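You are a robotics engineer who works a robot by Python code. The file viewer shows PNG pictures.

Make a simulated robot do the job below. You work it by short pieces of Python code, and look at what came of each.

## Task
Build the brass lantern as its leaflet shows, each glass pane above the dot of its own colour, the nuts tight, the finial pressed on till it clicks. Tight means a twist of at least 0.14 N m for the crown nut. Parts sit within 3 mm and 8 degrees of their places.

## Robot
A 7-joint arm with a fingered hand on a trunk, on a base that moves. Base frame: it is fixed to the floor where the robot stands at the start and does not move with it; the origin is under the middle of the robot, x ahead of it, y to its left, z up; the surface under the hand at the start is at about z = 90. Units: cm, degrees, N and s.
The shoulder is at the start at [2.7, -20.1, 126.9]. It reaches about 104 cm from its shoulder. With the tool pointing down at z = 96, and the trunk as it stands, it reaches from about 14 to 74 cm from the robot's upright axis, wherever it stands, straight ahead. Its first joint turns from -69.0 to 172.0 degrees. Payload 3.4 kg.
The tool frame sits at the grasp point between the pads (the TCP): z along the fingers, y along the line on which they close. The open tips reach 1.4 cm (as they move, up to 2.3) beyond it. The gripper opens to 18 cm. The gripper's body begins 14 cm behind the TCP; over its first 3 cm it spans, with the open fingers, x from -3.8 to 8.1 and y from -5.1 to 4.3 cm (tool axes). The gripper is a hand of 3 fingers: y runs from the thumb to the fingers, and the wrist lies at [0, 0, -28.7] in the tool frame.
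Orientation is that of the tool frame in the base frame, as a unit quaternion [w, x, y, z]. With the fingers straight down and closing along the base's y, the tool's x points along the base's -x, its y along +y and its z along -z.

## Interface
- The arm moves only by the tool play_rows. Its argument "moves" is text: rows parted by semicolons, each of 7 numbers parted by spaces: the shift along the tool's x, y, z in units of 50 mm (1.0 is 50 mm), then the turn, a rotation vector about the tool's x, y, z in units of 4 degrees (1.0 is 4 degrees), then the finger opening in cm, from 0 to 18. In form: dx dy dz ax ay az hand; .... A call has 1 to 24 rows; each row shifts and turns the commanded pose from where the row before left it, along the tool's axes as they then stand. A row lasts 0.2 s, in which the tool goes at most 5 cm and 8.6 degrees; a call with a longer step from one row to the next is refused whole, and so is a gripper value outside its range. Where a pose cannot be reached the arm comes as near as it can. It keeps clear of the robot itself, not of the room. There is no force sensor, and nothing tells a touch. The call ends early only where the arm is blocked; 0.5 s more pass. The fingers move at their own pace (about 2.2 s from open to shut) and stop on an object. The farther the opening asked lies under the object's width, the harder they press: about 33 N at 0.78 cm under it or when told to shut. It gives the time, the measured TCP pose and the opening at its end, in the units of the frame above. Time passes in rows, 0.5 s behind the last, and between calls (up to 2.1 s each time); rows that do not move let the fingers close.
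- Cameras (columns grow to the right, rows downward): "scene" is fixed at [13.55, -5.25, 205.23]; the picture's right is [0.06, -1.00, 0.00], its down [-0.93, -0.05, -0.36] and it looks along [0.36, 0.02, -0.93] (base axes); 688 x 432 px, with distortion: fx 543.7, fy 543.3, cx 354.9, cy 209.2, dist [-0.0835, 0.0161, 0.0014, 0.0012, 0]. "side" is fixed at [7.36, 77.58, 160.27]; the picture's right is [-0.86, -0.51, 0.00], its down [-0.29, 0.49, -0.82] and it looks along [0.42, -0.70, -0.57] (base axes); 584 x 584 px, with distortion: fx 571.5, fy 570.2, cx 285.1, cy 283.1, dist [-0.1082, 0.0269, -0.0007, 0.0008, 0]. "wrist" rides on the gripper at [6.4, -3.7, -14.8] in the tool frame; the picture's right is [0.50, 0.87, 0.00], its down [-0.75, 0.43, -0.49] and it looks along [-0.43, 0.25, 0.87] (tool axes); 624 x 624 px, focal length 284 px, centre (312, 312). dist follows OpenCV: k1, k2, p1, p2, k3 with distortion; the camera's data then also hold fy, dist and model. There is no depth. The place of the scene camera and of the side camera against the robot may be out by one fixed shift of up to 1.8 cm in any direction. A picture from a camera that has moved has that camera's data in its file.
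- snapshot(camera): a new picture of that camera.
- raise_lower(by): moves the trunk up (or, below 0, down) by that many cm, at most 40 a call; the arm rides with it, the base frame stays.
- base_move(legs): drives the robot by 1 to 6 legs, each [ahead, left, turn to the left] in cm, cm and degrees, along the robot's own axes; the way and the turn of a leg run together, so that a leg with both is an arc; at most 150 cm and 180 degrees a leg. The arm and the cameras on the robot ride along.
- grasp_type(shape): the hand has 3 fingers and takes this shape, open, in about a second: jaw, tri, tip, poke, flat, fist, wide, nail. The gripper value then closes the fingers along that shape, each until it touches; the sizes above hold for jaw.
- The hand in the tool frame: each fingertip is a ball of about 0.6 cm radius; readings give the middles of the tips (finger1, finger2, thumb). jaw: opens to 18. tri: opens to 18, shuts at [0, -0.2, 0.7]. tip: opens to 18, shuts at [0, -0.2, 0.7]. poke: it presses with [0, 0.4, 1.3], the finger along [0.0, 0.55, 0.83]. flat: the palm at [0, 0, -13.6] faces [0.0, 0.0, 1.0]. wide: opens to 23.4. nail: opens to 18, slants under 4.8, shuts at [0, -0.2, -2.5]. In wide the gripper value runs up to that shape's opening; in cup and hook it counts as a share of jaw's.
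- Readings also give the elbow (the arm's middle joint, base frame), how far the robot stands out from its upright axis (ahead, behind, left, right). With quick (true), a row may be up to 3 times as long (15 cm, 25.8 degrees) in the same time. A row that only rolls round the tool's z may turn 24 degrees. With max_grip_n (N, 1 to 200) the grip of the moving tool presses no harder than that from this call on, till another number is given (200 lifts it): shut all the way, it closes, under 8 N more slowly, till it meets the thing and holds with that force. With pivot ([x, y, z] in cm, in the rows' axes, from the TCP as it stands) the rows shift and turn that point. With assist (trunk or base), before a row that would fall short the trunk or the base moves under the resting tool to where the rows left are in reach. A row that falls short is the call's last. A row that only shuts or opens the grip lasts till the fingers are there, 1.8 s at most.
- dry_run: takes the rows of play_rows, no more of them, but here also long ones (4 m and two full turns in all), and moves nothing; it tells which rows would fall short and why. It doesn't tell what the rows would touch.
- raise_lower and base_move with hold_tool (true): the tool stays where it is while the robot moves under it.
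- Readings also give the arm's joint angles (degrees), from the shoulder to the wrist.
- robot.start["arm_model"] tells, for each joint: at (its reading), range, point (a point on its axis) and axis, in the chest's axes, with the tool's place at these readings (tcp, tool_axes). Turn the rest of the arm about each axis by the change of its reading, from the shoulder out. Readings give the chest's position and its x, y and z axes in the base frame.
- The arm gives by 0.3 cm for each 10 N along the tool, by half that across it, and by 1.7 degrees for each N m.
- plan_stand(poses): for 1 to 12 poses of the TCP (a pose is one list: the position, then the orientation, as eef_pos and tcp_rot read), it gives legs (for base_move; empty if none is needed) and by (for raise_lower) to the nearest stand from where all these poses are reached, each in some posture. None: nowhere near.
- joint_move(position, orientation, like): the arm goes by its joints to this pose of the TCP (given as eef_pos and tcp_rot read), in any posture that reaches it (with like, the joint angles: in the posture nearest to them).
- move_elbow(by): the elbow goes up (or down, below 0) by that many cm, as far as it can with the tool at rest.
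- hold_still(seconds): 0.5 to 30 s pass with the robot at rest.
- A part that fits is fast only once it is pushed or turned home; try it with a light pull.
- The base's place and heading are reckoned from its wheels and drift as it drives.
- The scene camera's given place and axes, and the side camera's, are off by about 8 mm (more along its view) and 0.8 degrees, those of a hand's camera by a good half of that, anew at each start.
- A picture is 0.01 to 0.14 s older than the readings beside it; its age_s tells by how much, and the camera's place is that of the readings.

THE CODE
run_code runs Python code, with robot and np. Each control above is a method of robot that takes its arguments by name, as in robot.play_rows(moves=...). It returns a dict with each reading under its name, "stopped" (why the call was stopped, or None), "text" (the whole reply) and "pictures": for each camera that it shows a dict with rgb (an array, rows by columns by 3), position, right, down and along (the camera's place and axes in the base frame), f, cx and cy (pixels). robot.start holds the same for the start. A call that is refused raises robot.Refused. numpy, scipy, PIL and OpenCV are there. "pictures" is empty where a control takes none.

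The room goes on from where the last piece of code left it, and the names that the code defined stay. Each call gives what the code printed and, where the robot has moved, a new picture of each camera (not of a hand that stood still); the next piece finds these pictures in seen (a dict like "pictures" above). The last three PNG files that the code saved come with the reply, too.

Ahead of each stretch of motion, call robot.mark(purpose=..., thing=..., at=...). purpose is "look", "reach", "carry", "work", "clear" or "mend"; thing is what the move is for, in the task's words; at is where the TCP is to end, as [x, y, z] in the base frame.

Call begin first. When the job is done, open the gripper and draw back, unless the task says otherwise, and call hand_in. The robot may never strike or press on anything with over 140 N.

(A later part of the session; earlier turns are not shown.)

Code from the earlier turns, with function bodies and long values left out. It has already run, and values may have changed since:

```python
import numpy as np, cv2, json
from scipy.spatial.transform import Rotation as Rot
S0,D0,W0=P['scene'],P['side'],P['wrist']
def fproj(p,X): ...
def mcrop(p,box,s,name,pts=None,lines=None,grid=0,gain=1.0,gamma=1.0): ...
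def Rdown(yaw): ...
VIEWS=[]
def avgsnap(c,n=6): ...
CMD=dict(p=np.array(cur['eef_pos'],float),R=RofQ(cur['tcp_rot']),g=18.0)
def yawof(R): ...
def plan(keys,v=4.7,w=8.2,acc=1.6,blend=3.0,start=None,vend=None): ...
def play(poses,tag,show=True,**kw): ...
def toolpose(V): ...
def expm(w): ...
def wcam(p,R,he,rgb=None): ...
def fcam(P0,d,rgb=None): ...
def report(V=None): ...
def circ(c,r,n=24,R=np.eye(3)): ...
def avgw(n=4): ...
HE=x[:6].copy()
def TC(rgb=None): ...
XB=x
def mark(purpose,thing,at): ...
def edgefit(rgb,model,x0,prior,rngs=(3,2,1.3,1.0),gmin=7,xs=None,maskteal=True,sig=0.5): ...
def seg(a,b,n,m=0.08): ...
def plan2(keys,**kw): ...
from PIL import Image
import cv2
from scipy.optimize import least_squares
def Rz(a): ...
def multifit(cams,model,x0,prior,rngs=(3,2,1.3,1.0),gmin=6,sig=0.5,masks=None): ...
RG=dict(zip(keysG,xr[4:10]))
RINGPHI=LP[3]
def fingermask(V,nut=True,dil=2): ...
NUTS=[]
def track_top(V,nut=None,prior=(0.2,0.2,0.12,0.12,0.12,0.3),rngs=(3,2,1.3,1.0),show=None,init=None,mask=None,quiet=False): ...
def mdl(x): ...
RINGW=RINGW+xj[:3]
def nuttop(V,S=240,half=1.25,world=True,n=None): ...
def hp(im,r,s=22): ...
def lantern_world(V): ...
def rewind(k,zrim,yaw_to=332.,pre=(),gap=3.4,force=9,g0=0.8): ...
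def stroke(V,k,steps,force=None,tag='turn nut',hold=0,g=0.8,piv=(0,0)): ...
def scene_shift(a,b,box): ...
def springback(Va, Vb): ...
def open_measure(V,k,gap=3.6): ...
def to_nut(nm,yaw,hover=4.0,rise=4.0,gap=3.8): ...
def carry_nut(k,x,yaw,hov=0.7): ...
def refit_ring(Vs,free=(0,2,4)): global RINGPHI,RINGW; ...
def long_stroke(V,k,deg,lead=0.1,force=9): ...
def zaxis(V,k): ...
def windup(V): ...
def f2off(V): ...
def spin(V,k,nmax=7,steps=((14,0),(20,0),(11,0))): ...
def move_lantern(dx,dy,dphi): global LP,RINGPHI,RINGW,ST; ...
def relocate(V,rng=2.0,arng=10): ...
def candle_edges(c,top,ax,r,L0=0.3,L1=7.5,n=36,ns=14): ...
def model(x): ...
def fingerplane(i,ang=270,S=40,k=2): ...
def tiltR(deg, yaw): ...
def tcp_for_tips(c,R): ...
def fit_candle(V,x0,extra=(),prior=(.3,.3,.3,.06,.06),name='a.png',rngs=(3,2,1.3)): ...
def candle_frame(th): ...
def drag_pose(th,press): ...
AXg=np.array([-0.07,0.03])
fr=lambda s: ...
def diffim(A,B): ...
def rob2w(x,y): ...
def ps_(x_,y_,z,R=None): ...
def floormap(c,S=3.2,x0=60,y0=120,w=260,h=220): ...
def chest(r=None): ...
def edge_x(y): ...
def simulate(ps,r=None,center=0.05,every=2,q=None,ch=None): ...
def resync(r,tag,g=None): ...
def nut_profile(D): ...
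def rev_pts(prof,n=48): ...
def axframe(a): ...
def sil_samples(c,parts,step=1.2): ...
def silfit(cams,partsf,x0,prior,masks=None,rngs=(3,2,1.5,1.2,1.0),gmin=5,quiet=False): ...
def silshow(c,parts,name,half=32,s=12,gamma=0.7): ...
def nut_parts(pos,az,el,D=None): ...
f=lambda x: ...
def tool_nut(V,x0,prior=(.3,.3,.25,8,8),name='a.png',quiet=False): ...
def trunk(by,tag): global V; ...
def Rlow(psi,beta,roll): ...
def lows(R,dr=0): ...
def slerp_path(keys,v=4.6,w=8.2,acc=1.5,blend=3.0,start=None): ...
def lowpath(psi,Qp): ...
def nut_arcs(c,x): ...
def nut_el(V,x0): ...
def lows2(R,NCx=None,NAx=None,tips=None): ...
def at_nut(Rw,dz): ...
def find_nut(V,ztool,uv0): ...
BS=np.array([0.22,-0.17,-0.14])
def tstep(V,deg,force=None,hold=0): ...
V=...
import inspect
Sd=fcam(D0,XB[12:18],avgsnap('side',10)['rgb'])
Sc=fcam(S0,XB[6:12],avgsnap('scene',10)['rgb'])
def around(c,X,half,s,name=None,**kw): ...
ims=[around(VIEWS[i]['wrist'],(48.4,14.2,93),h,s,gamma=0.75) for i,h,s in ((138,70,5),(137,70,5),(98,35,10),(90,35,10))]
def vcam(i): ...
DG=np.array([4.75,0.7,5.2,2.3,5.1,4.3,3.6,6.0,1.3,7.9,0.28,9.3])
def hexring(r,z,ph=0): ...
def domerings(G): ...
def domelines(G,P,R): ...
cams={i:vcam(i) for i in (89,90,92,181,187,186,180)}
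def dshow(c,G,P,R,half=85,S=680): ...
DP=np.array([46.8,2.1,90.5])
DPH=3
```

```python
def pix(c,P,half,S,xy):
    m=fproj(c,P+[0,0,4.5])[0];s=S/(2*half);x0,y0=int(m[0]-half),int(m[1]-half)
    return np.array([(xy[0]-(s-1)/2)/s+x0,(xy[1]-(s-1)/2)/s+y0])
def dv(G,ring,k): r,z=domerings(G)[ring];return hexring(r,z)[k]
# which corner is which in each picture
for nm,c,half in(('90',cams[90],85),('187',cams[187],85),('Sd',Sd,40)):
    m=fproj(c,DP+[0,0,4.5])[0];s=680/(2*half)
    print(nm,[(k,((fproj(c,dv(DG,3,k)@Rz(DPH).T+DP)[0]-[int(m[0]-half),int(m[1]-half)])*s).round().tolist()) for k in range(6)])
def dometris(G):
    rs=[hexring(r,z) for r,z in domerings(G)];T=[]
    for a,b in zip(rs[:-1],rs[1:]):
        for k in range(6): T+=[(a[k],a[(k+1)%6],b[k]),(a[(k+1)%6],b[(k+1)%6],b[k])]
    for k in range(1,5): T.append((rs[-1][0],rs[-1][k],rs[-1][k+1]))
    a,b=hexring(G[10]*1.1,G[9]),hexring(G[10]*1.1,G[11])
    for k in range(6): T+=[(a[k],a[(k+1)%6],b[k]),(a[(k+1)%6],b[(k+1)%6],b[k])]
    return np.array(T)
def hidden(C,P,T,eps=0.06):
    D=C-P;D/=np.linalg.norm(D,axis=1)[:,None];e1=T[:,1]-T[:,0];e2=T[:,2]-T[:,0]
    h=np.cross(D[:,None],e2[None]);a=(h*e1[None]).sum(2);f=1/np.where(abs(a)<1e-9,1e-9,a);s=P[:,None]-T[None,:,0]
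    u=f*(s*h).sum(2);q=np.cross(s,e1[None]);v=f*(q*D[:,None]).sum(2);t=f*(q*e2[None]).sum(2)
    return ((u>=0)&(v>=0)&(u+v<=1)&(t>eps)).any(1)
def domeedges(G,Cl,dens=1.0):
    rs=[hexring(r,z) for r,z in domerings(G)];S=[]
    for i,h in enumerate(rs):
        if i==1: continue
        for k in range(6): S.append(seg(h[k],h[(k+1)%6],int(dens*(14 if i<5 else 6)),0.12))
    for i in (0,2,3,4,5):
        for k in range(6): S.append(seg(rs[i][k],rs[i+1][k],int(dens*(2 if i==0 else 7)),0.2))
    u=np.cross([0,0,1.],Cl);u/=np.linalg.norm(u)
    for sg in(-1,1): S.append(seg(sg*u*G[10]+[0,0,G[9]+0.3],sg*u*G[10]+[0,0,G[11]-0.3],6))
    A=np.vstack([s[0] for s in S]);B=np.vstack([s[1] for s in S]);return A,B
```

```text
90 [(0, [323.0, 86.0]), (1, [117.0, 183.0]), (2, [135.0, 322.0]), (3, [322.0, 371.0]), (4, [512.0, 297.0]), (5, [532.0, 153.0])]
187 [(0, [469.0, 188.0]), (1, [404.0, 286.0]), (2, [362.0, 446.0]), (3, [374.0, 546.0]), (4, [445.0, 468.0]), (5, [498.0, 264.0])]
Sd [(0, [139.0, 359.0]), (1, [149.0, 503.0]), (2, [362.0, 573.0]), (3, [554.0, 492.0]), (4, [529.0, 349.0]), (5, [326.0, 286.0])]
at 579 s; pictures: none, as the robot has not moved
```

```python
DP0=np.array([46.8,2.1,90.5])
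obs=[(90,85,2,0,(320,52)),(90,85,3,0,(332,120)),(90,85,4,0,(352,252)),(90,85,5,0,(375,381)),(90,85,6,0,(393,475)),(90,85,5,1,(316,401)),(90,85,6,1,(336,502)),(90,85,6,5,(455,492)),(90,85,3,5,(547,180)),(90,85,2,5,(532,100)),(90,85,4,5,(512,302)),(90,85,3,1,(132,212)),
     (89,85,2,0,(322,101)),(89,85,3,0,(331,160)),(89,85,4,0,(352,261)),(89,85,5,0,(368,362)),(89,85,4,5,(482,286)),(89,85,3,5,(510,205)),
     (187,85,3,0,(476,193)),(187,85,2,0,(524,208)),(187,85,4,0,(390,212)),(187,85,5,0,(322,285)),(187,85,6,0,(246,272)),(187,85,2,3,(430,568)),(187,85,3,3,(372,546)),
     ('Sd',40,3,2,(388,556)),('Sd',40,2,2,(390,630)),('Sd',40,3,3,(575,468)),('Sd',40,2,3,(583,540)),('Sd',40,2,1,(170,560))]
cams['Sd']=Sd;cams['Sc']=Sc
def dpose(x,key):
    if key in (89,90,92): return np.r_[x[12:14],90.5],Rz(x[14])
    return np.r_[x[15:17],90.5],Rz(x[17])
def res(x):
    G=x[:12];o=[]
    for key,half,ring,k,xy in obs:
        P,R=dpose(x,key);o.append(fproj(cams[key],R@dv(G,ring,k)+P)[0]-pix(cams[key],DP0,half,680,xy))
    return np.r_[np.concatenate(o),(G-DG)/2,(x[12:15]-x[15:18])/[0.2,0.2,3]]
s=least_squares(res,np.r_[DG,46.6,1.8,3,46.6,1.8,3],loss='soft_l1');print(s.x.round(2),np.abs(s.fun[:60]).round(1))
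x0=s.x.copy();x0[9+2]=x0[9]+1.3
keys=[89,90,92,181,187,186,180,'Sd','Sc']
def build(x):
    out=[]
    for key in keys:
        P,R=dpose(x,key);Cl=R.T@(np.array(cams[key]['position'])-P);A,B=domeedges(x[:12],Cl);out.append(~hidden(Cl,A,dometris(x[:12])))
    return out
for it in range(2):
    vis=build(x0)
    def model(x):
        out=[]
        for i,key in enumerate(keys):
            P,R=dpose(x,key);Cl=R.T@(np.array(cams[key]['position'])-P);A,B=domeedges(x[:12],Cl);A=A[vis[i]];B=B[vis[i]]
            d=x[18+2*i:20+2*i];out.append((fproj(cams[key],A@R.T+P)+d,fproj(cams[key],B@R.T+P)+d))
        return out
    xx=np.r_[x0[:18],np.zeros(2*len(keys))] if it==0 else x0
    masks=[None]*len(keys)
    x0,sd,info=multifit([cams[k]['rgb'] for k in keys],model,xx,np.r_[np.full(12,0.3),0.3,0.3,2,0.3,0.3,2,np.full(2*len(keys),0.4)],gmin=4)
    print(x0.round(2),sd[:18].round(2),info)
DG=x0[:12].copy();DP,Rd=dpose(x0,'Sd');DPH=x0[17]
Image.fromarray(np.vstack([np.hstack([dshow(cams[90],DG,*dpose(x0,90)),dshow(cams[89],DG,*dpose(x0,89))]),np.hstack([dshow(cams[187],DG,DP,Rz(DPH)),dshow(Sd,DG,DP,Rz(DPH),40)])])).save('a.png')
```

```text
[ 4.75  0.81  5.3   2.5   5.04  4.43  3.58  5.57  1.28  7.32  0.28  9.3
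 46.18  1.69  5.7  46.72  1.63  5.04] [0.8 1.7 0.2 0.3 1.  0.  0.6 0.6 0.4 0.7 0.4 0.1 0.1 0.4 0.1 0.4 0.6 1.
 1.2 1.3 0.5 2.7 1.1 1.4 0.1 0.7 0.5 0.9 0.4 0.6 0.8 0.2 0.  2.4 0.2 1.1
 2.6 0.3 0.1 0.9 1.8 1.5 1.2 0.7 0.1 1.5 0.6 1.1 0.5 1.3 0.  0.1 0.4 0.7
 0.3 0.6 0.5 0.6 0.7 0.5]
[ 4.6   0.76  5.37  2.58  5.04  4.41  3.62  5.59  1.34  7.2   0.29  8.62
 46.29  1.68  6.76 46.76  2.01  6.28  0.01 -0.14  0.64  0.61 -0.39  0.3
 -0.18 -0.56 -0.22  0.34 -1.25 -0.77  0.88  0.15  1.05 -0.83  0.79  0.76] [0.02 0.02 0.01 0.01 0.01 0.01 0.01 0.01 0.   0.01 0.01 0.3  0.03 0.02
 0.09 0.02 0.03 0.11] [(339, 384, 0.18), (328, 357, 0.17), (359, 385, 0.18), (224, 339, 0.2), (218, 341, 0.19), (184, 341, 0.21), (204, 348, 0.23), (341, 387, 0.25), (372, 430, 0.22)]
[ 4.55  0.76  5.37  2.58  5.05  4.4   3.62  5.6   1.34  7.2   0.29  8.62
 46.31  1.69  6.77 46.76  2.05  6.33  0.05  0.09  0.67  0.64 -0.4   0.47
 -0.11 -0.58 -0.2   0.37 -1.23 -0.76  1.02  0.17  1.17 -0.94  0.97  0.79] [0.03 0.02 0.01 0.02 0.01 0.02 0.01 0.02 0.   0.01 0.01 0.3  0.03 0.02
 0.09 0.02 0.03 0.11] [(315, 359, 0.15), (321, 350, 0.18), (349, 374, 0.18), (216, 329, 0.2), (213, 330, 0.18), (181, 330, 0.19), (207, 347, 0.23), (337, 383, 0.25), (371, 430, 0.21)]
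at 579 s; pictures: a.png
```

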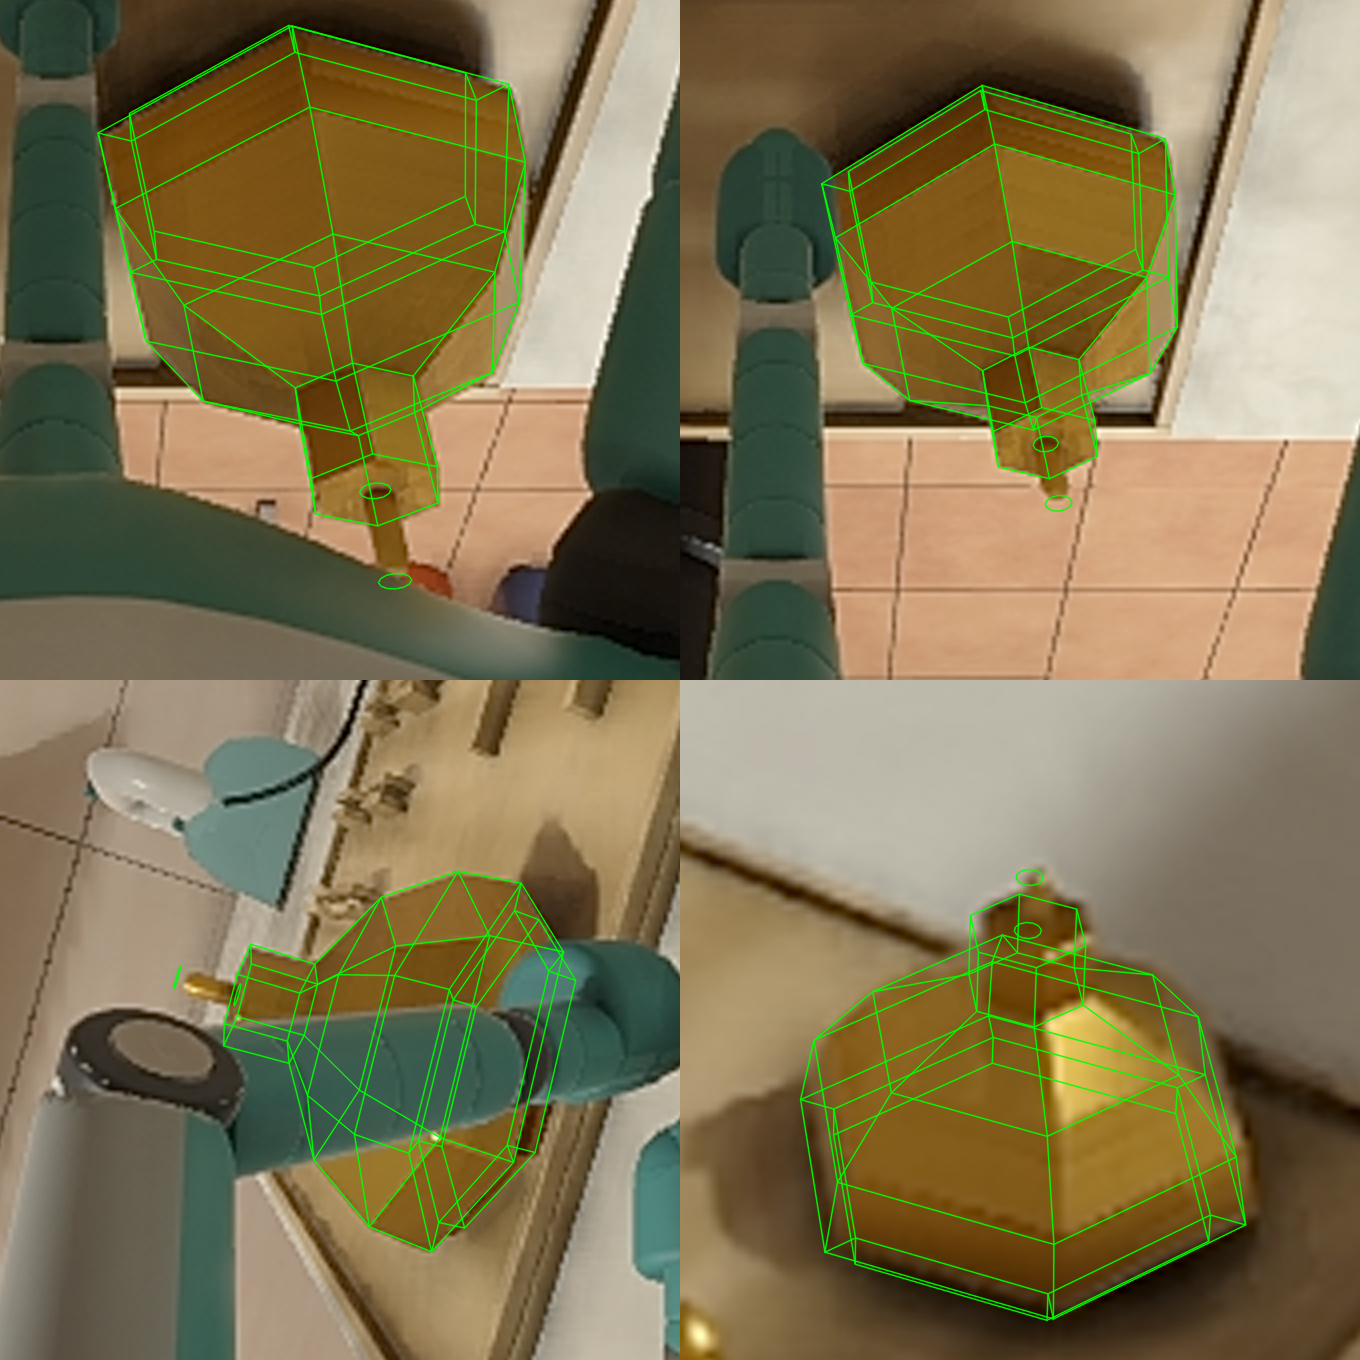

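```python
DG[11]=8.45
mark('clear','crown nut',[48.4,-49.1,111])
V=open_measure(V,4)
print(V['tips'],np.linalg.norm(V['tips'][:,:2],axis=1) if V['tips'].ndim==2 else '')
HOV=np.array([46.76,2.0,101.6])
ps=plan2([(np.r_[CMD['p'][:2],110.6],57,None,3.8,3.0),((47.5,-8,108),92,None,4.0),((46.76,2.0,103.5),96.3,None,4.0),(HOV,96.3,None,4.0,2.0)])
print(len(ps));_=simulate(ps,every=3)
```

```text
let go t 581.0 pos [48.41, -49.0, 106.52] err [0.025 0.013 0.03 ] rot err [ 0.5   0.09 -0.13] gap 3.54 j [54.9, 96.7, -53.5, 79.5, -86.2, 91.7, 118.9] chest [-0.59, 7.1, 131.85]
 nut in hand [-0.15 -0.01 -0.1   0.97  0.18 36.21] | bottom z 104.74 off [-0.05 -0.02] rim off [-0.03 -0.02] lean [0.5 0.1] world phase 3.3 | tcp z 106.64 stud in tool [-0.16  0.01] cmd-fit [ 0.35 -0.15 -0.15] [-0.62  0.14 -0.11] read-fit [ 0.35 -0.11 -0.11] yaw read-fit -0.30
lag now -0.11 [54.9, 96.7, -53.5, 79.5, -86.2, 91.7, 118.9] [55.0, 96.6, -53.6, 79.4, -86.3, 91.6, 119.0]
spring-back: n 168 rms 0.10 shift [-0.069  0.145  0.104] rot [-0.019  0.079  0.121] q7 119.0 -> 118.9 | twist about -0.07 N m
[[ 2.12  1.05  0.65]
 [-1.96  1.15  0.59]
 [-0.02 -2.43  0.66]] [2.366 2.272 2.43 ]
15
[ 48. -49. 108.] elbow [ 13. -49. 134.] wrist [ 48. -49. 136.] q [ 54.  96. -51.  78. -87.  93. 118.] err 0.00
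[ 48. -40. 110.] elbow [ 14. -49. 133.] wrist [ 48. -40. 139.] q [ 54.  93. -45.  90. -88.  98. 125.] err 0.00
[ 48. -26. 109.] elbow [ 20. -47. 129.] wrist [ 48. -26. 138.] q [ 58.  81. -45. 104. -92. 104. 135.] err 0.00
[ 48. -12. 108.] elbow [ 29. -41. 127.] wrist [ 48. -12. 137.] q [ 71.  65. -58. 109. -93. 106. 144.] err 0.00
[ 47.   0. 104.] elbow [ 37. -34. 128.] wrist [ 47.   0. 133.] q [ 80.  50. -74. 108. -94.  99. 152.] err 0.00
[ 47.   2. 102.] elbow [ 37. -32. 128.] wrist [ 47.   2. 130.] q [ 81.  49. -81. 107. -95.  94. 153.] err 0.00
at 581 s; pictures: scene, wrist, side, a.png
```

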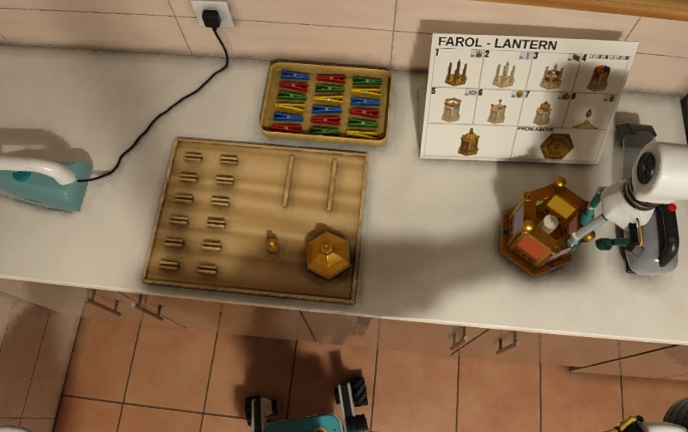

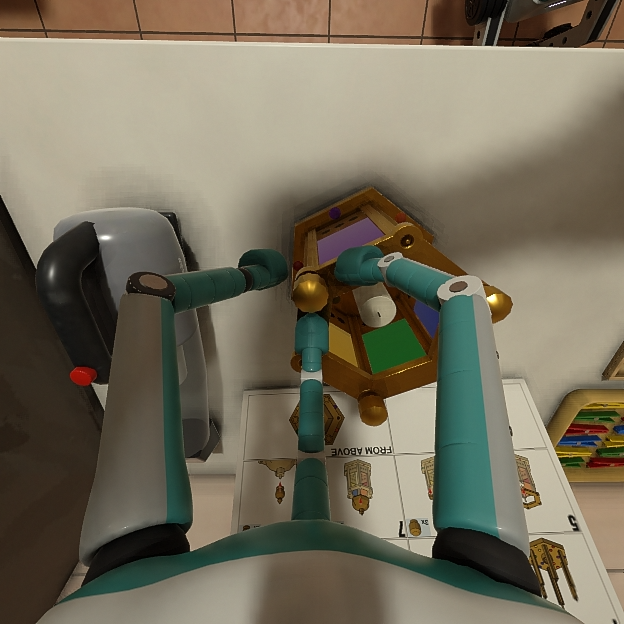

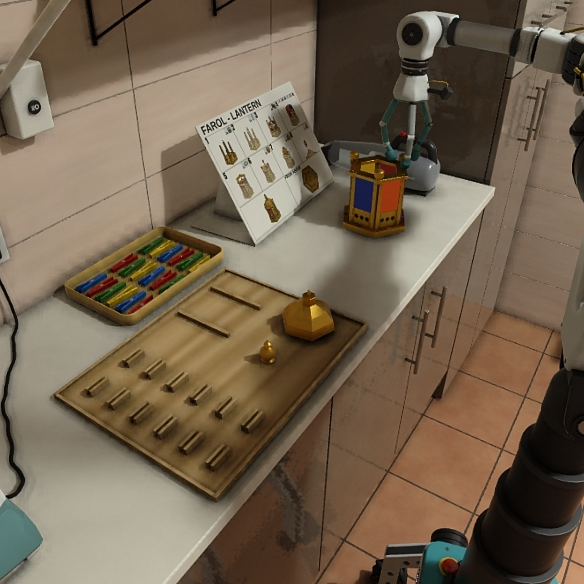

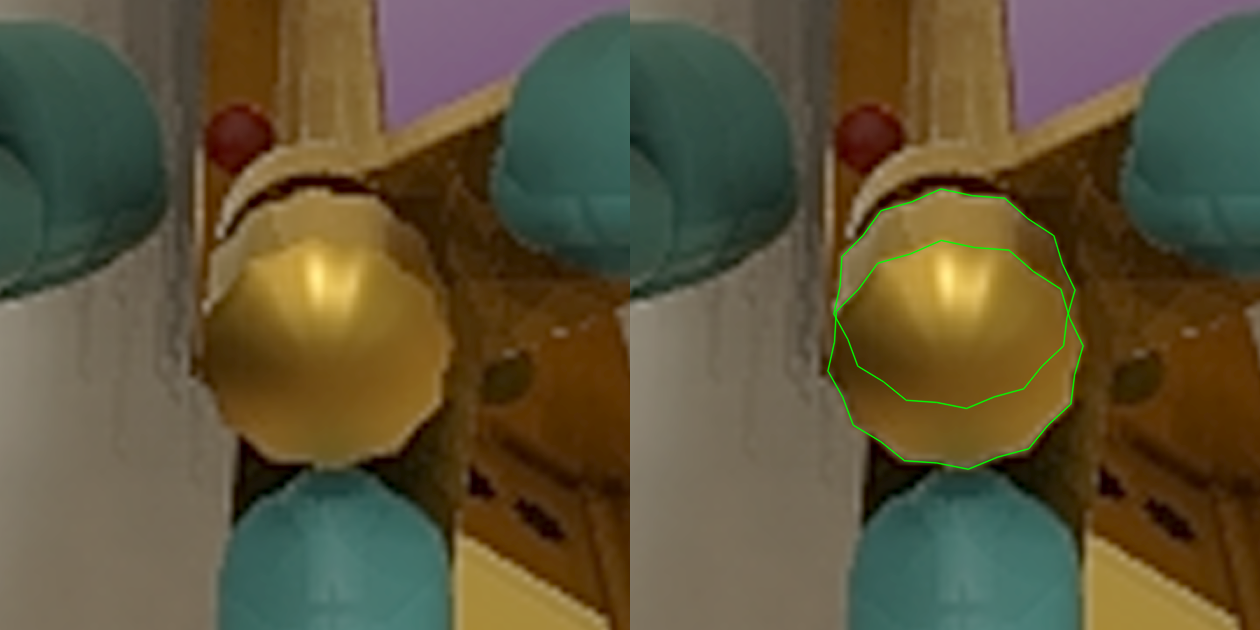

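```python
NUTS.append(4)
ps=plan2([(np.r_[CMD['p'][:2],111.2],57,None,3.8,3.0),((47.5,-8,108.5),92,None,4.0),((46.76,2.0,103.8),96.3,None,4.0),(HOV,96.3,None,4.0,2.0)])
print(np.array([p for p,_,_ in ps]).round(1).tolist())
mark('reach','dome',[46.8,2.0,97.3])
V=play(ps,'over dome');V['wrist']['rgb']=avgw(6);report(V)
def domefit(V,P0,R0,prior=(0.4,0.4,0.15,0.5,0.5,3),c=None,mask=None,rngs=(4,3,2,1.3,1.0),G=None,show=None,gmin=4):
    G=DG if G is None else G
    if c is None: p,R=toolpose(V);c=wcam(p,R,HE,V['wrist']['rgb'])
    Cl=R0.T@(np.array(c['position'])-P0);A,B=domeedges(G,Cl,1.5);k=~hidden(Cl,A,dometris(G))&(A[:,2]>G[1]-0.01)
    k&=~(mask or fingermask(V))(fproj(c,A@R0.T+P0));A,B=A[k],B[k]
    kn=np.array([0,0,6.4])
    def pose(x): R=expm(x[3:])@R0;return P0+R0@kn+x[:3]-R@kn,R
    def model(x):
        P,R=pose(x);return fproj(c,A@R.T+P),fproj(c,B@R.T+P)
    x,inf=edgefit(c['rgb'],model,np.zeros(6),np.array(prior),rngs=rngs,gmin=gmin);P,R=pose(x)
    print('dome n',inf['n'],'/',inf['of'],'med %.2f'%inf['med'],'base',P.round(2),'knob',(P+R@kn).round(2),'x',x.round(2),'sd',inf['sd'].round(2))
    if show:
        uv=fproj(c,A@R.T+P);box=(uv[:,0].min()-25,uv[:,1].min()-25,uv[:,0].max()+25,uv[:,1].max()+25)
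        mcrop(c,box,min(7,1100/(box[2]-box[0]),1100/(box[3]-box[1])),show,pts=A@R.T+P,gamma=0.75)
    return P,R
P,R=domefit(V,DP,Rz(DPH),show='a.png');print(Rot.from_matrix(R).as_rotvec(degrees=True))
```

```text
[[48.4, -49.0, 107.7], [48.4, -48.8, 110.2], [48.3, -45.8, 111.0], [48.2, -41.5, 110.7], [48.1, -37.0, 110.4], [48.0, -32.6, 110.1], [47.9, -28.1, 109.8], [47.8, -23.7, 109.5], [47.7, -19.3, 109.2], [47.6, -14.8, 108.9], [47.6, -10.4, 108.7], [47.4, -6.1, 107.6], [47.1, -2.1, 105.7], [46.8, 0.8, 104.3], [46.8, 1.9, 102.6], [46.8, 2.0, 101.6]]
over dome t 585.2 pos [46.6, 2.04, 101.76] err [-0.16  0.04  0.16] rot err [ 0.1   0.35 -0.46] gap 3.87 j [71.4, 46.9, -68.0, 107.6, -100.0, 101.4, 152.9] chest [-0.5, 7.62, 132.7]
 cam-derived [ 46.56   2.1  101.92] cmd-meas [ 0.2  -0.1  -0.32] rot [-0.05 -0.34  0.29] yaw 96.01 eef-cam [ 0.04 -0.06 -0.16] tips [[2.22, 1.24, 0.67], [-2.18, 1.27, 0.66], [-0.1, -2.6, 0.69]]
dome n 429 / 468 med 0.16 base [46.94  1.7  90.38] knob [46.91  1.68 96.78] x [ 0.14 -0.37 -0.12  0.19 -0.35 -0.04] sd [0.01 0.01 0.02 0.11 0.1  0.1 ]
[ 0.174 -0.36   6.293]
at 585 s; pictures: scene, wrist, side, a.png
```

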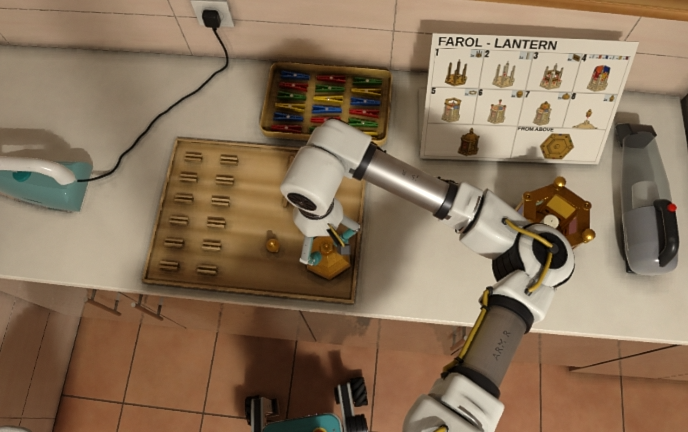

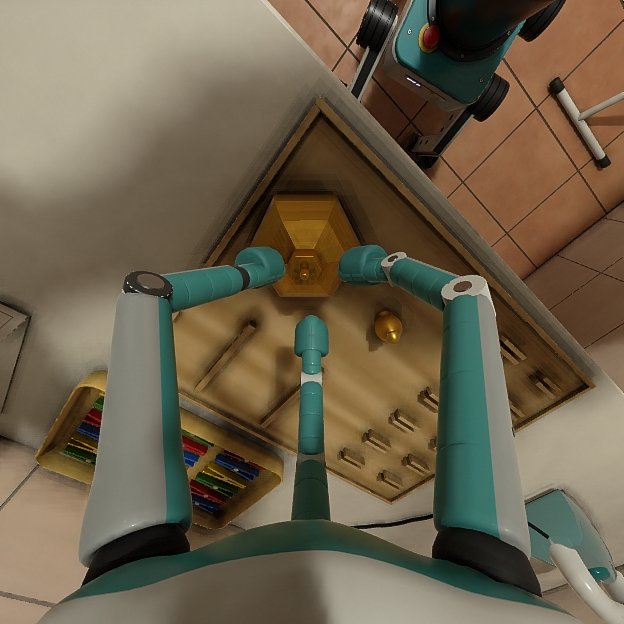

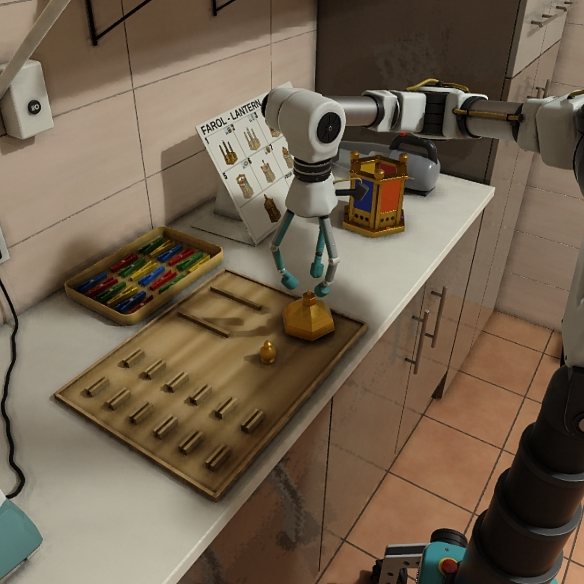

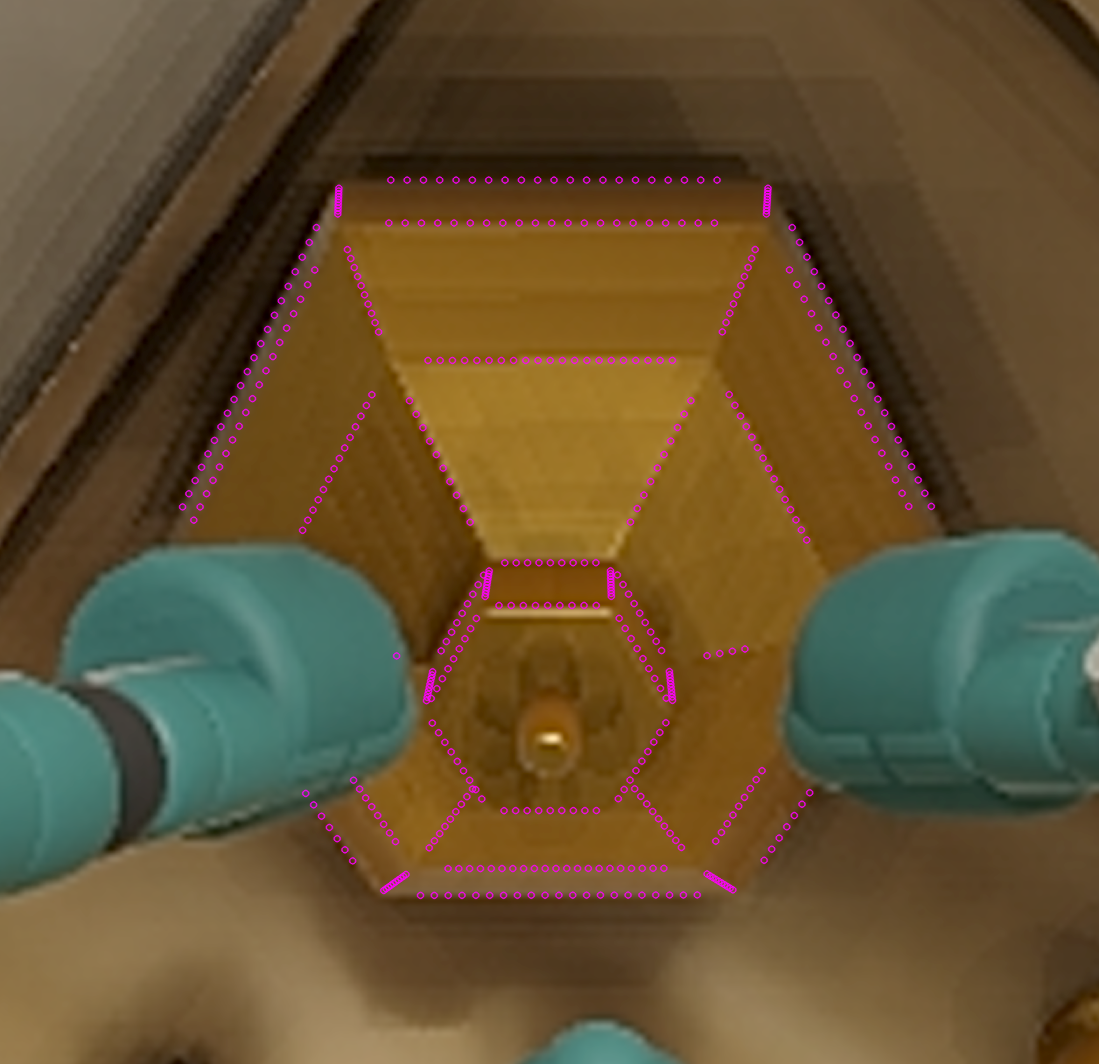

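```python
p,Rt=toolpose(V);bias=CMD['p']-p;kn=P+R@[0,0,6.4]
tg=kn-Rt@np.r_[AXg[:2],0];tg[2]=97.3;tg=tg+bias;print(tg)
ps=plan([(tg+[0,0,2.0],Rdown(96.6),3.8,2.2),(tg,Rdown(96.6),3.6,1.4)],blend=1.0)
V=play(ps,'at dome');V['wrist']['rgb']=avgw(6);report(V)
P,R=domefit(V,P,R,show='a.png');p,Rt=toolpose(V);print('knob in tool',(Rt.T@(P+R@[0,0,6.4]-p)).round(2),'yaw diff',yawof(Rt)-Rot.from_matrix(R).as_rotvec(degrees=True)[2])
```

```text
[47.038  1.543 96.981]
at dome t 586.6 pos [47.17, 1.74, 97.25] err [0.132 0.197 0.269] rot err [ 0.2   0.47 -0.06] gap 3.6 j [67.4, 47.6, -69.7, 106.4, -103.8, 97.1, 150.3] chest [-0.51, 7.61, 132.7]
 cam-derived [46.99  1.76 97.27] cmd-meas [ 0.05 -0.21 -0.29] rot [-0.2  -0.52  0.1 ] yaw 96.5 eef-cam [ 0.18 -0.02 -0.02] tips [[2.06, 1.2, 0.75], [-2.01, 1.17, 0.69], [-0.03, -2.52, 0.73]]
dome n 395 / 426 med 0.21 base [46.91  1.81 90.5 ] knob [46.91  1.8  96.9 ] x [ 0.    0.12  0.12 -0.13  0.29  0.17] sd [0.01 0.01 0.02 0.08 0.09 0.1 ]
knob in tool [0.07 0.05 0.37] yaw diff 90.03749341396451
at 587 s; pictures: scene, wrist, side, a.png
```

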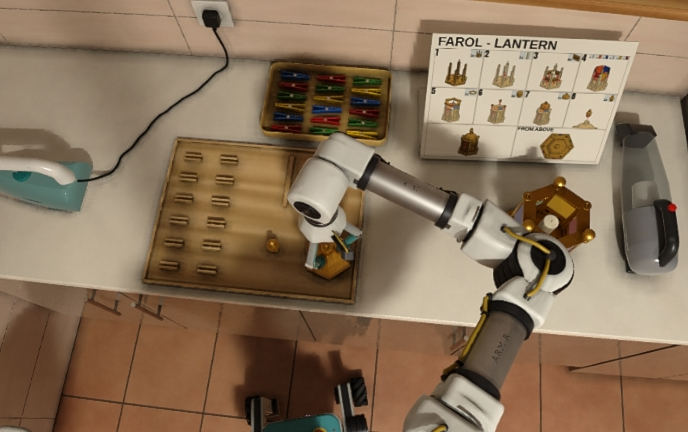

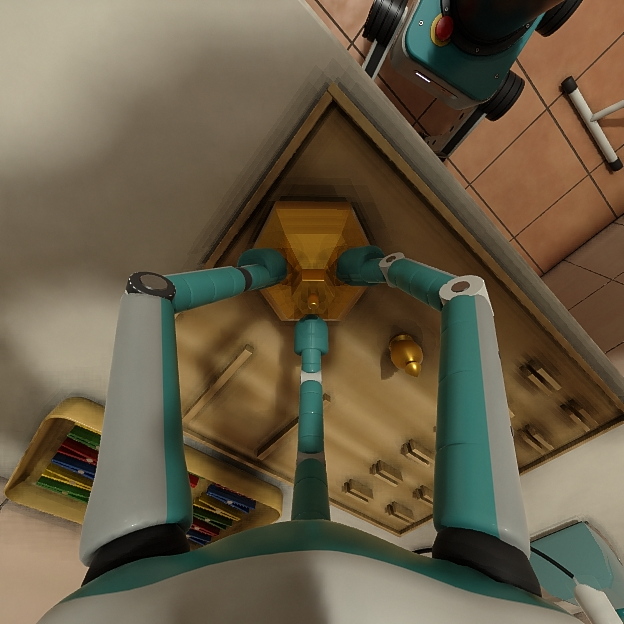

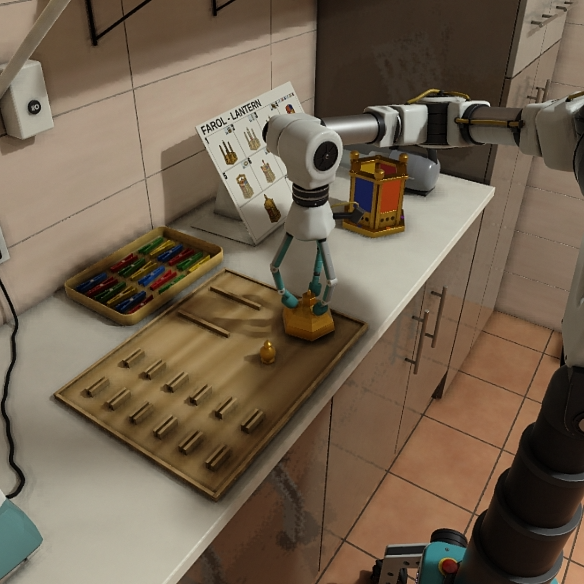

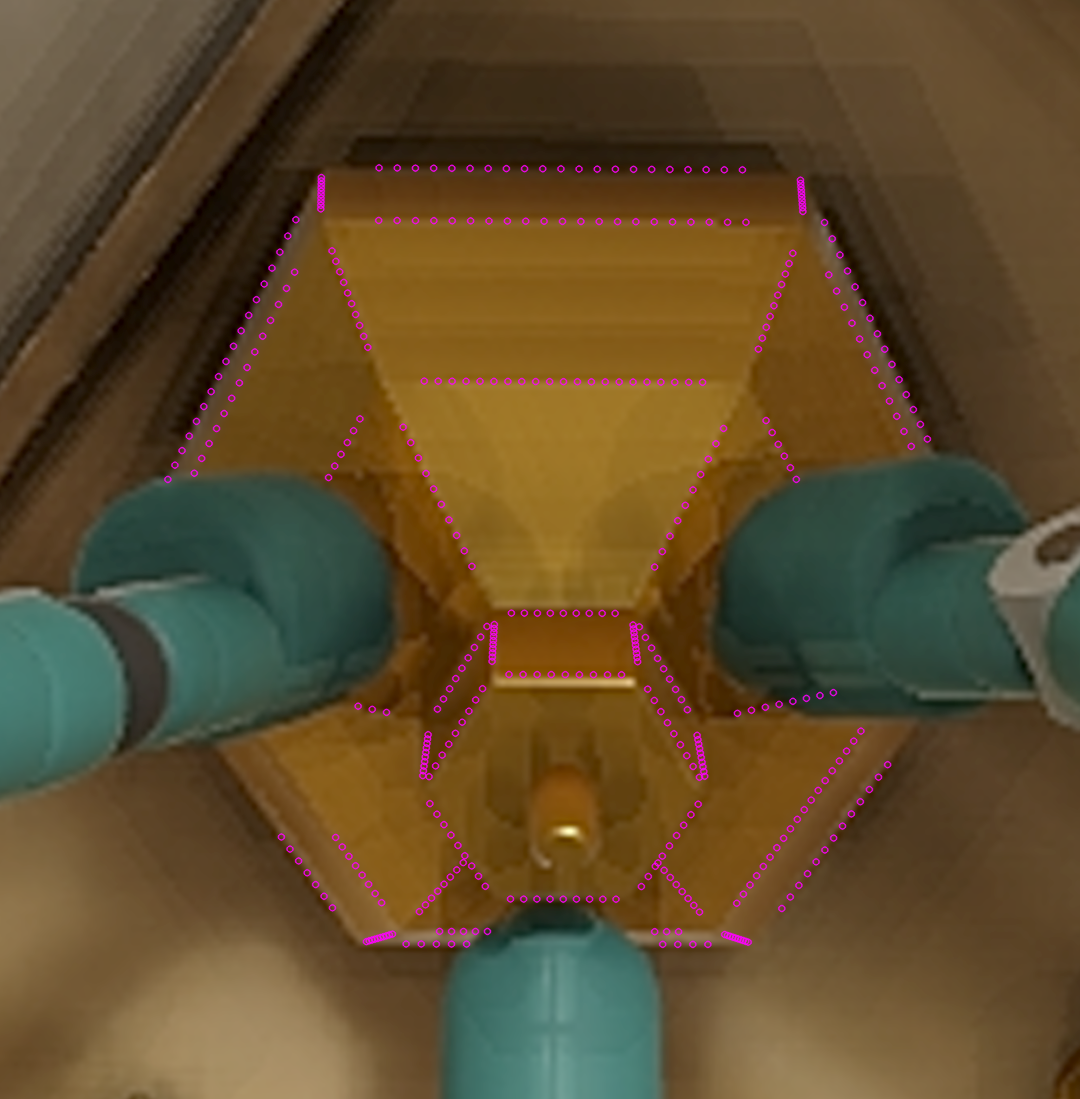

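```python
P0=CMD['p']+Rt@np.array([0.1,0.0,0]);Rc=CMD['R']
V=play([(P0,Rc,2.8),(P0,Rc,0.8)],'grip dome',max_grip_n=10);V['wrist']['rgb']=avgw(4);report(V)
P,R=domefit(V,P,R);p,Rt=toolpose(V);print('knob in tool',(Rt.T@(P+R@[0,0,6.4]-p)).round(2),'tilt',Rot.from_matrix(R).as_rotvec(degrees=True).round(2))
DH=(Rt.T@(P-p),Rt.T@R)
rad=np.linalg.norm(V['tips'][:,:2],axis=1);print(rad)
if np.all(abs(rad-1.6)<0.3):
    mark('carry','dome',[52.3,-43.5,110.8])
    V=play(plan([(P0+[0,0,3.0],Rc,0.8,1.6)]),'lift dome');V['wrist']['rgb']=avgw(4);report(V)
    p,Rt=toolpose(V);P,R=domefit(V,p+Rt@DH[0],Rt@DH[1],prior=(0.2,0.2,0.3,3,3,3),show='a.png');print('knob in tool',(Rt.T@(P+R@[0,0,6.4]-p)).round(2),'tilt',Rot.from_matrix(R).as_rotvec(degrees=True).round(2))
    DH=(Rt.T@(P-p),Rt.T@R)
```

```text
grip dome t 588.4 pos [46.98, 1.65, 97.39] err [0.041 0.118 0.408] rot err [ 0.32  0.36 -0.06] gap 2.56 j [67.4, 47.7, -69.7, 106.5, -103.7, 97.1, 150.4] chest [-0.53, 7.63, 132.7]
 cam-derived [46.88  1.74 97.38] cmd-meas [ 0.06 -0.21 -0.4 ] rot [-0.25 -0.39  0.01] yaw 96.59 eef-cam [ 0.1  -0.09  0.01] tips [[1.38, 0.79, 0.62], [-1.33, 0.84, 0.64], [-0.03, -1.68, 0.62]]
dome n 387 / 408 med 0.23 base [46.93  1.74 90.5 ] knob [46.9   1.73 96.9 ] x [-0.01 -0.07 -0.   -0.01 -0.19 -0.01] sd [0.01 0.01 0.02 0.08 0.09 0.08]
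knob in tool [-0.02 -0.01  0.48] tilt [ 0.04 -0.25  6.45]
[1.59  1.573 1.68 ]
lift dome t 589.6 pos [47.11, 1.55, 100.26] err [0.171 0.018 0.278] rot err [ 0.21  0.36 -0.06] gap 2.52 j [69.7, 47.5, -68.2, 107.0, -101.4, 99.9, 151.0] chest [-0.48, 7.61, 132.7]
 cam-derived [ 46.98   1.66 100.16] cmd-meas [-0.04 -0.13 -0.18] rot [-0.18 -0.44 -0.  ] yaw 96.6 eef-cam [ 0.13 -0.11  0.1 ] tips [[1.38, 0.79, 0.62], [-1.28, 0.7, 0.65], [-0.01, -1.58, 0.58]]
dome n 381 / 398 med 0.21 base [47.    1.59 93.27] knob [47.    1.65 99.67] x [ 0.01 -0.01 -0.01 -0.55  0.21 -0.12] sd [0.01 0.01 0.02 0.09 0.1  0.1 ]
knob in tool [-0.02 -0.02  0.49] tilt [-0.57  0.04  6.34]
at 590 s; pictures: scene, wrist, side, a.png
```

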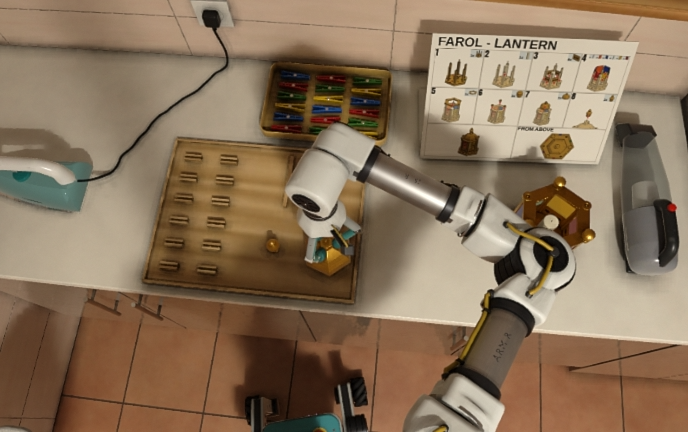

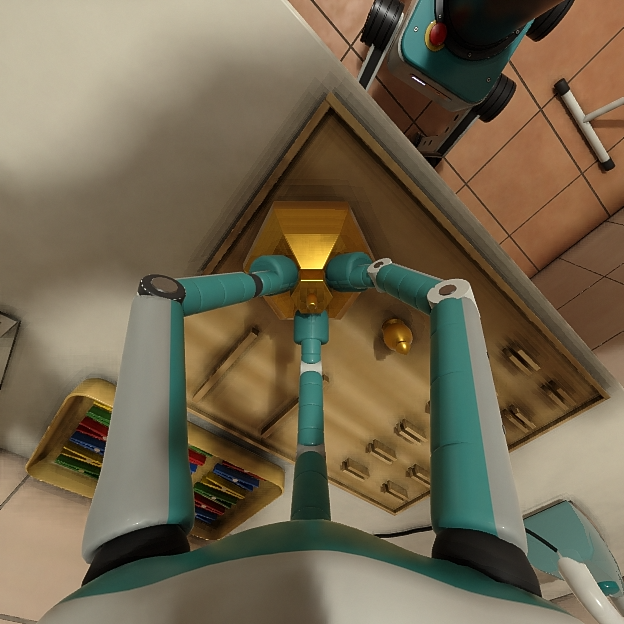

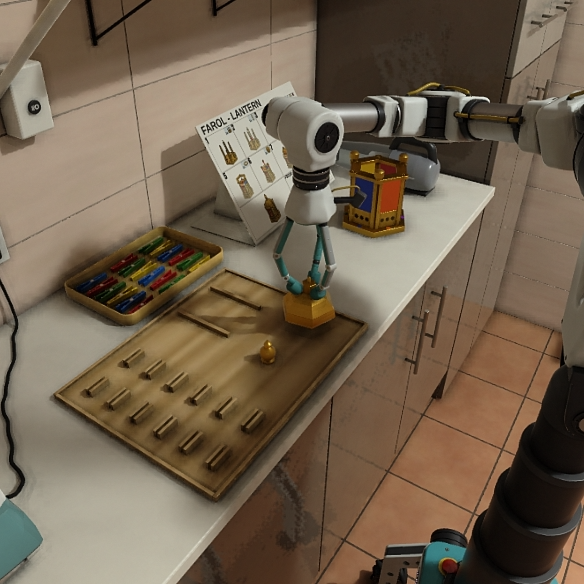

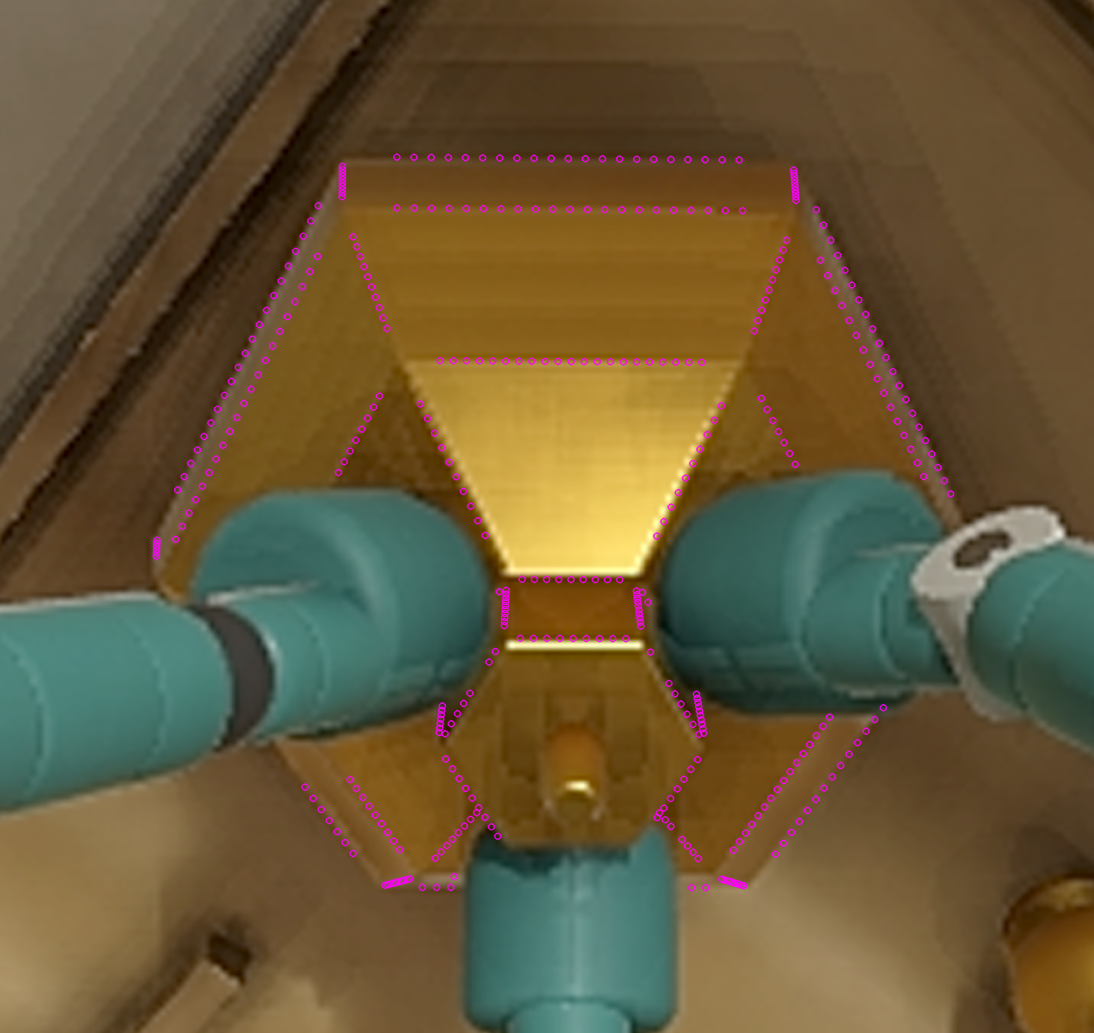

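```python
print(RINGW,RINGPHI,RG,BS)
def tool_for(Pd,Rd,H):
    Rt=Rd@H[1].T;return Pd-Rt@H[0],Rt
Rd=Rz(RINGPHI if abs((RINGPHI+7.1+30)%60-30)<3 and abs(RINGPHI+7.1)<3 else -7.1)
tp,tR=tool_for(np.r_[RINGW[:2],107.3],Rd,DH);print(tp,yawof(tR),Rot.from_matrix(tR@Rdown(yawof(tR)).T).as_rotvec(degrees=True))
tc=tp+BS
ps=slerp_path([((47.6,-4.0,108.5),Rdown(95),0.8,3.6),((50.5,-28,116.6),Rdown(87),0.8,4.2),(np.r_[tc[:2],116.6],tR,0.8,3.6),(tc,tR,0.8,1.6)],acc=1.0,blend=2.5)
print(np.array([p for p,_,_ in ps]).round(1).tolist());_=simulate(ps,every=4)
```

```text
[ 52.295 -43.561 104.751] 22.638526064534478 {'ai': np.float64(4.219981453474885), 'ao': np.float64(6.6212249937006735), 'rh': np.float64(6.8147262983465575), 'hr': np.float64(0.4186873890059794), 'br': np.float64(1.0049817952728632), 'th': np.float64(0.7864289165846021)} [ 0.22 -0.17 -0.14]
[ 52.276 -43.546 114.189] 83.15937787116931 [0.831 0.246 0.002]
[[47.0, 1.0, 100.8], [47.1, 0.0, 102.3], [47.3, -1.4, 104.6], [47.5, -3.3, 107.4], [47.9, -6.2, 109.3], [48.3, -10.0, 110.5], [48.8, -13.7, 111.8], [49.2, -17.5, 113.1], [49.7, -21.2, 114.3], [50.1, -25.0, 115.6], [50.6, -28.5, 116.5], [51.0, -31.9, 116.6], [51.4, -35.3, 116.6], [51.9, -38.7, 116.6], [52.2, -41.5, 116.6], [52.4, -43.3, 116.2], [52.5, -43.7, 114.8], [52.5, -43.7, 114.0]]
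[ 47.   1. 101.] elbow [ 36. -33. 125.] wrist [ 47.   1. 129.] q [  72.   50.  -71.  107. -100.   98.  150.] err 0.00
[ 48.  -6. 109.] elbow [ 33. -38. 132.] wrist [ 48.  -6. 138.] q [ 87.  60. -78. 108. -89.  99. 145.] err 0.00
[ 50. -21. 114.] elbow [ 24. -45. 135.] wrist [ 50. -21. 143.] q [ 97.  76. -82. 101. -86. 103. 128.] err 0.00
[ 51. -35. 117.] elbow [ 19. -47. 134.] wrist [ 51. -35. 145.] q [102.  84. -83.  86. -90. 108. 109.] err 0.00
[ 52. -44. 115.] elbow [ 18. -47. 134.] wrist [ 53. -44. 144.] q [100.  86. -84.  75. -93. 106.  97.] err 0.00
[ 52. -44. 114.] elbow [ 18. -47. 134.] wrist [ 53. -44. 143.] q [ 99.  86. -84.  75. -93. 105.  97.] err 0.00
at 590 s; pictures: none, as the robot has not moved
```

```python
V=play(ps,'dome over');V['wrist']['rgb']=avgw(6);report(V)
def domemask(V,H,dil=2):
    fm=fingermask(V);X=np.vstack([hexring(r,z) for r,z in domerings(DG)])@H[1].T+H[0]
    m=np.zeros((624,624),np.uint8);cv2.fillConvexPoly(m,cv2.convexHull(np.round(fproj(TC(),X)).astype(np.int32)),1);m=cv2.dilate(m,np.ones((2*dil+1,2*dil+1),np.uint8))
    return lambda uv:fm(uv)|(m[np.clip(uv[:,1].round().astype(int),0,623),np.clip(uv[:,0].round().astype(int),0,623)]>0)
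def domestate(V,H,show=True):
    p,Rt=toolpose(V);P,R=domefit(V,p+Rt@H[0],Rt@H[1],prior=(0.15,0.15,0.2,2,2,2),show='b.png' if show else None,rngs=(2.5,1.8,1.3,1.0))
    H=(Rt.T@(P-p),Rt.T@R);print('in hand',H[0].round(2),'knob',(H[0]+H[1]@[0,0,6.4]).round(2))
    p,Rt=track_top(V,mask=domemask(V,H),show='a.png' if show else None,rngs=(4,3,2,1.3,1.0))
    P=p+Rt@H[0];R=Rt@H[1];rv=Rot.from_matrix(R@Rz(RINGPHI-30).T).as_rotvec(degrees=True)
    print('dome base vs ring',(P-RINGW).round(2),'rot',rv.round(2));V['H']=H;V['dome']=(P,R);return H
DH=domestate(V,DH)
```

```text
dome over t 594.0 pos [52.63, -43.72, 113.94] err [ 0.134 -0.004 -0.109] rot err [0.23 0.15 0.19] gap 2.51 j [73.5, 85.4, -54.7, 76.3, -95.2, 107.8, 98.1] chest [-0.57, 7.09, 132.64]
 cam-derived [ 52.62 -43.79 114.02] cmd-meas [-0.12  0.08  0.03] rot [-0.2  -0.16 -0.2 ] yaw 83.36 eef-cam [ 0.01  0.07 -0.08] tips [[1.38, 0.79, 0.62], [-1.41, 0.76, 0.57], [-0.01, -1.58, 0.58]]
dome n 375 / 382 med 0.25 base [ 52.65 -43.72 107.12] knob [ 52.63 -43.76 113.52] x [-0.    0.04 -0.    0.18 -0.26  0.37] sd [0.01 0.01 0.02 0.08 0.09 0.08]
in hand [-0.08 -0.04  6.89] knob [-0.02  0.02  0.49]
top: n 79 / 83 med 0.16 p [ 52.38 -43.6  114.11] yaw 83.49 sd [0.02 0.02 0.04 0.08 0.09 0.1 ] cmd-fit [ 0.12 -0.12 -0.06] [-0.25 -0.16 -0.34] read-fit [ 0.24 -0.2  -0.09]
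dome base vs ring [0.11 0.04 2.47] rot [ 0.43 -0.1   0.97]
at 594 s; pictures: scene, wrist, side, b.png, a.png
```

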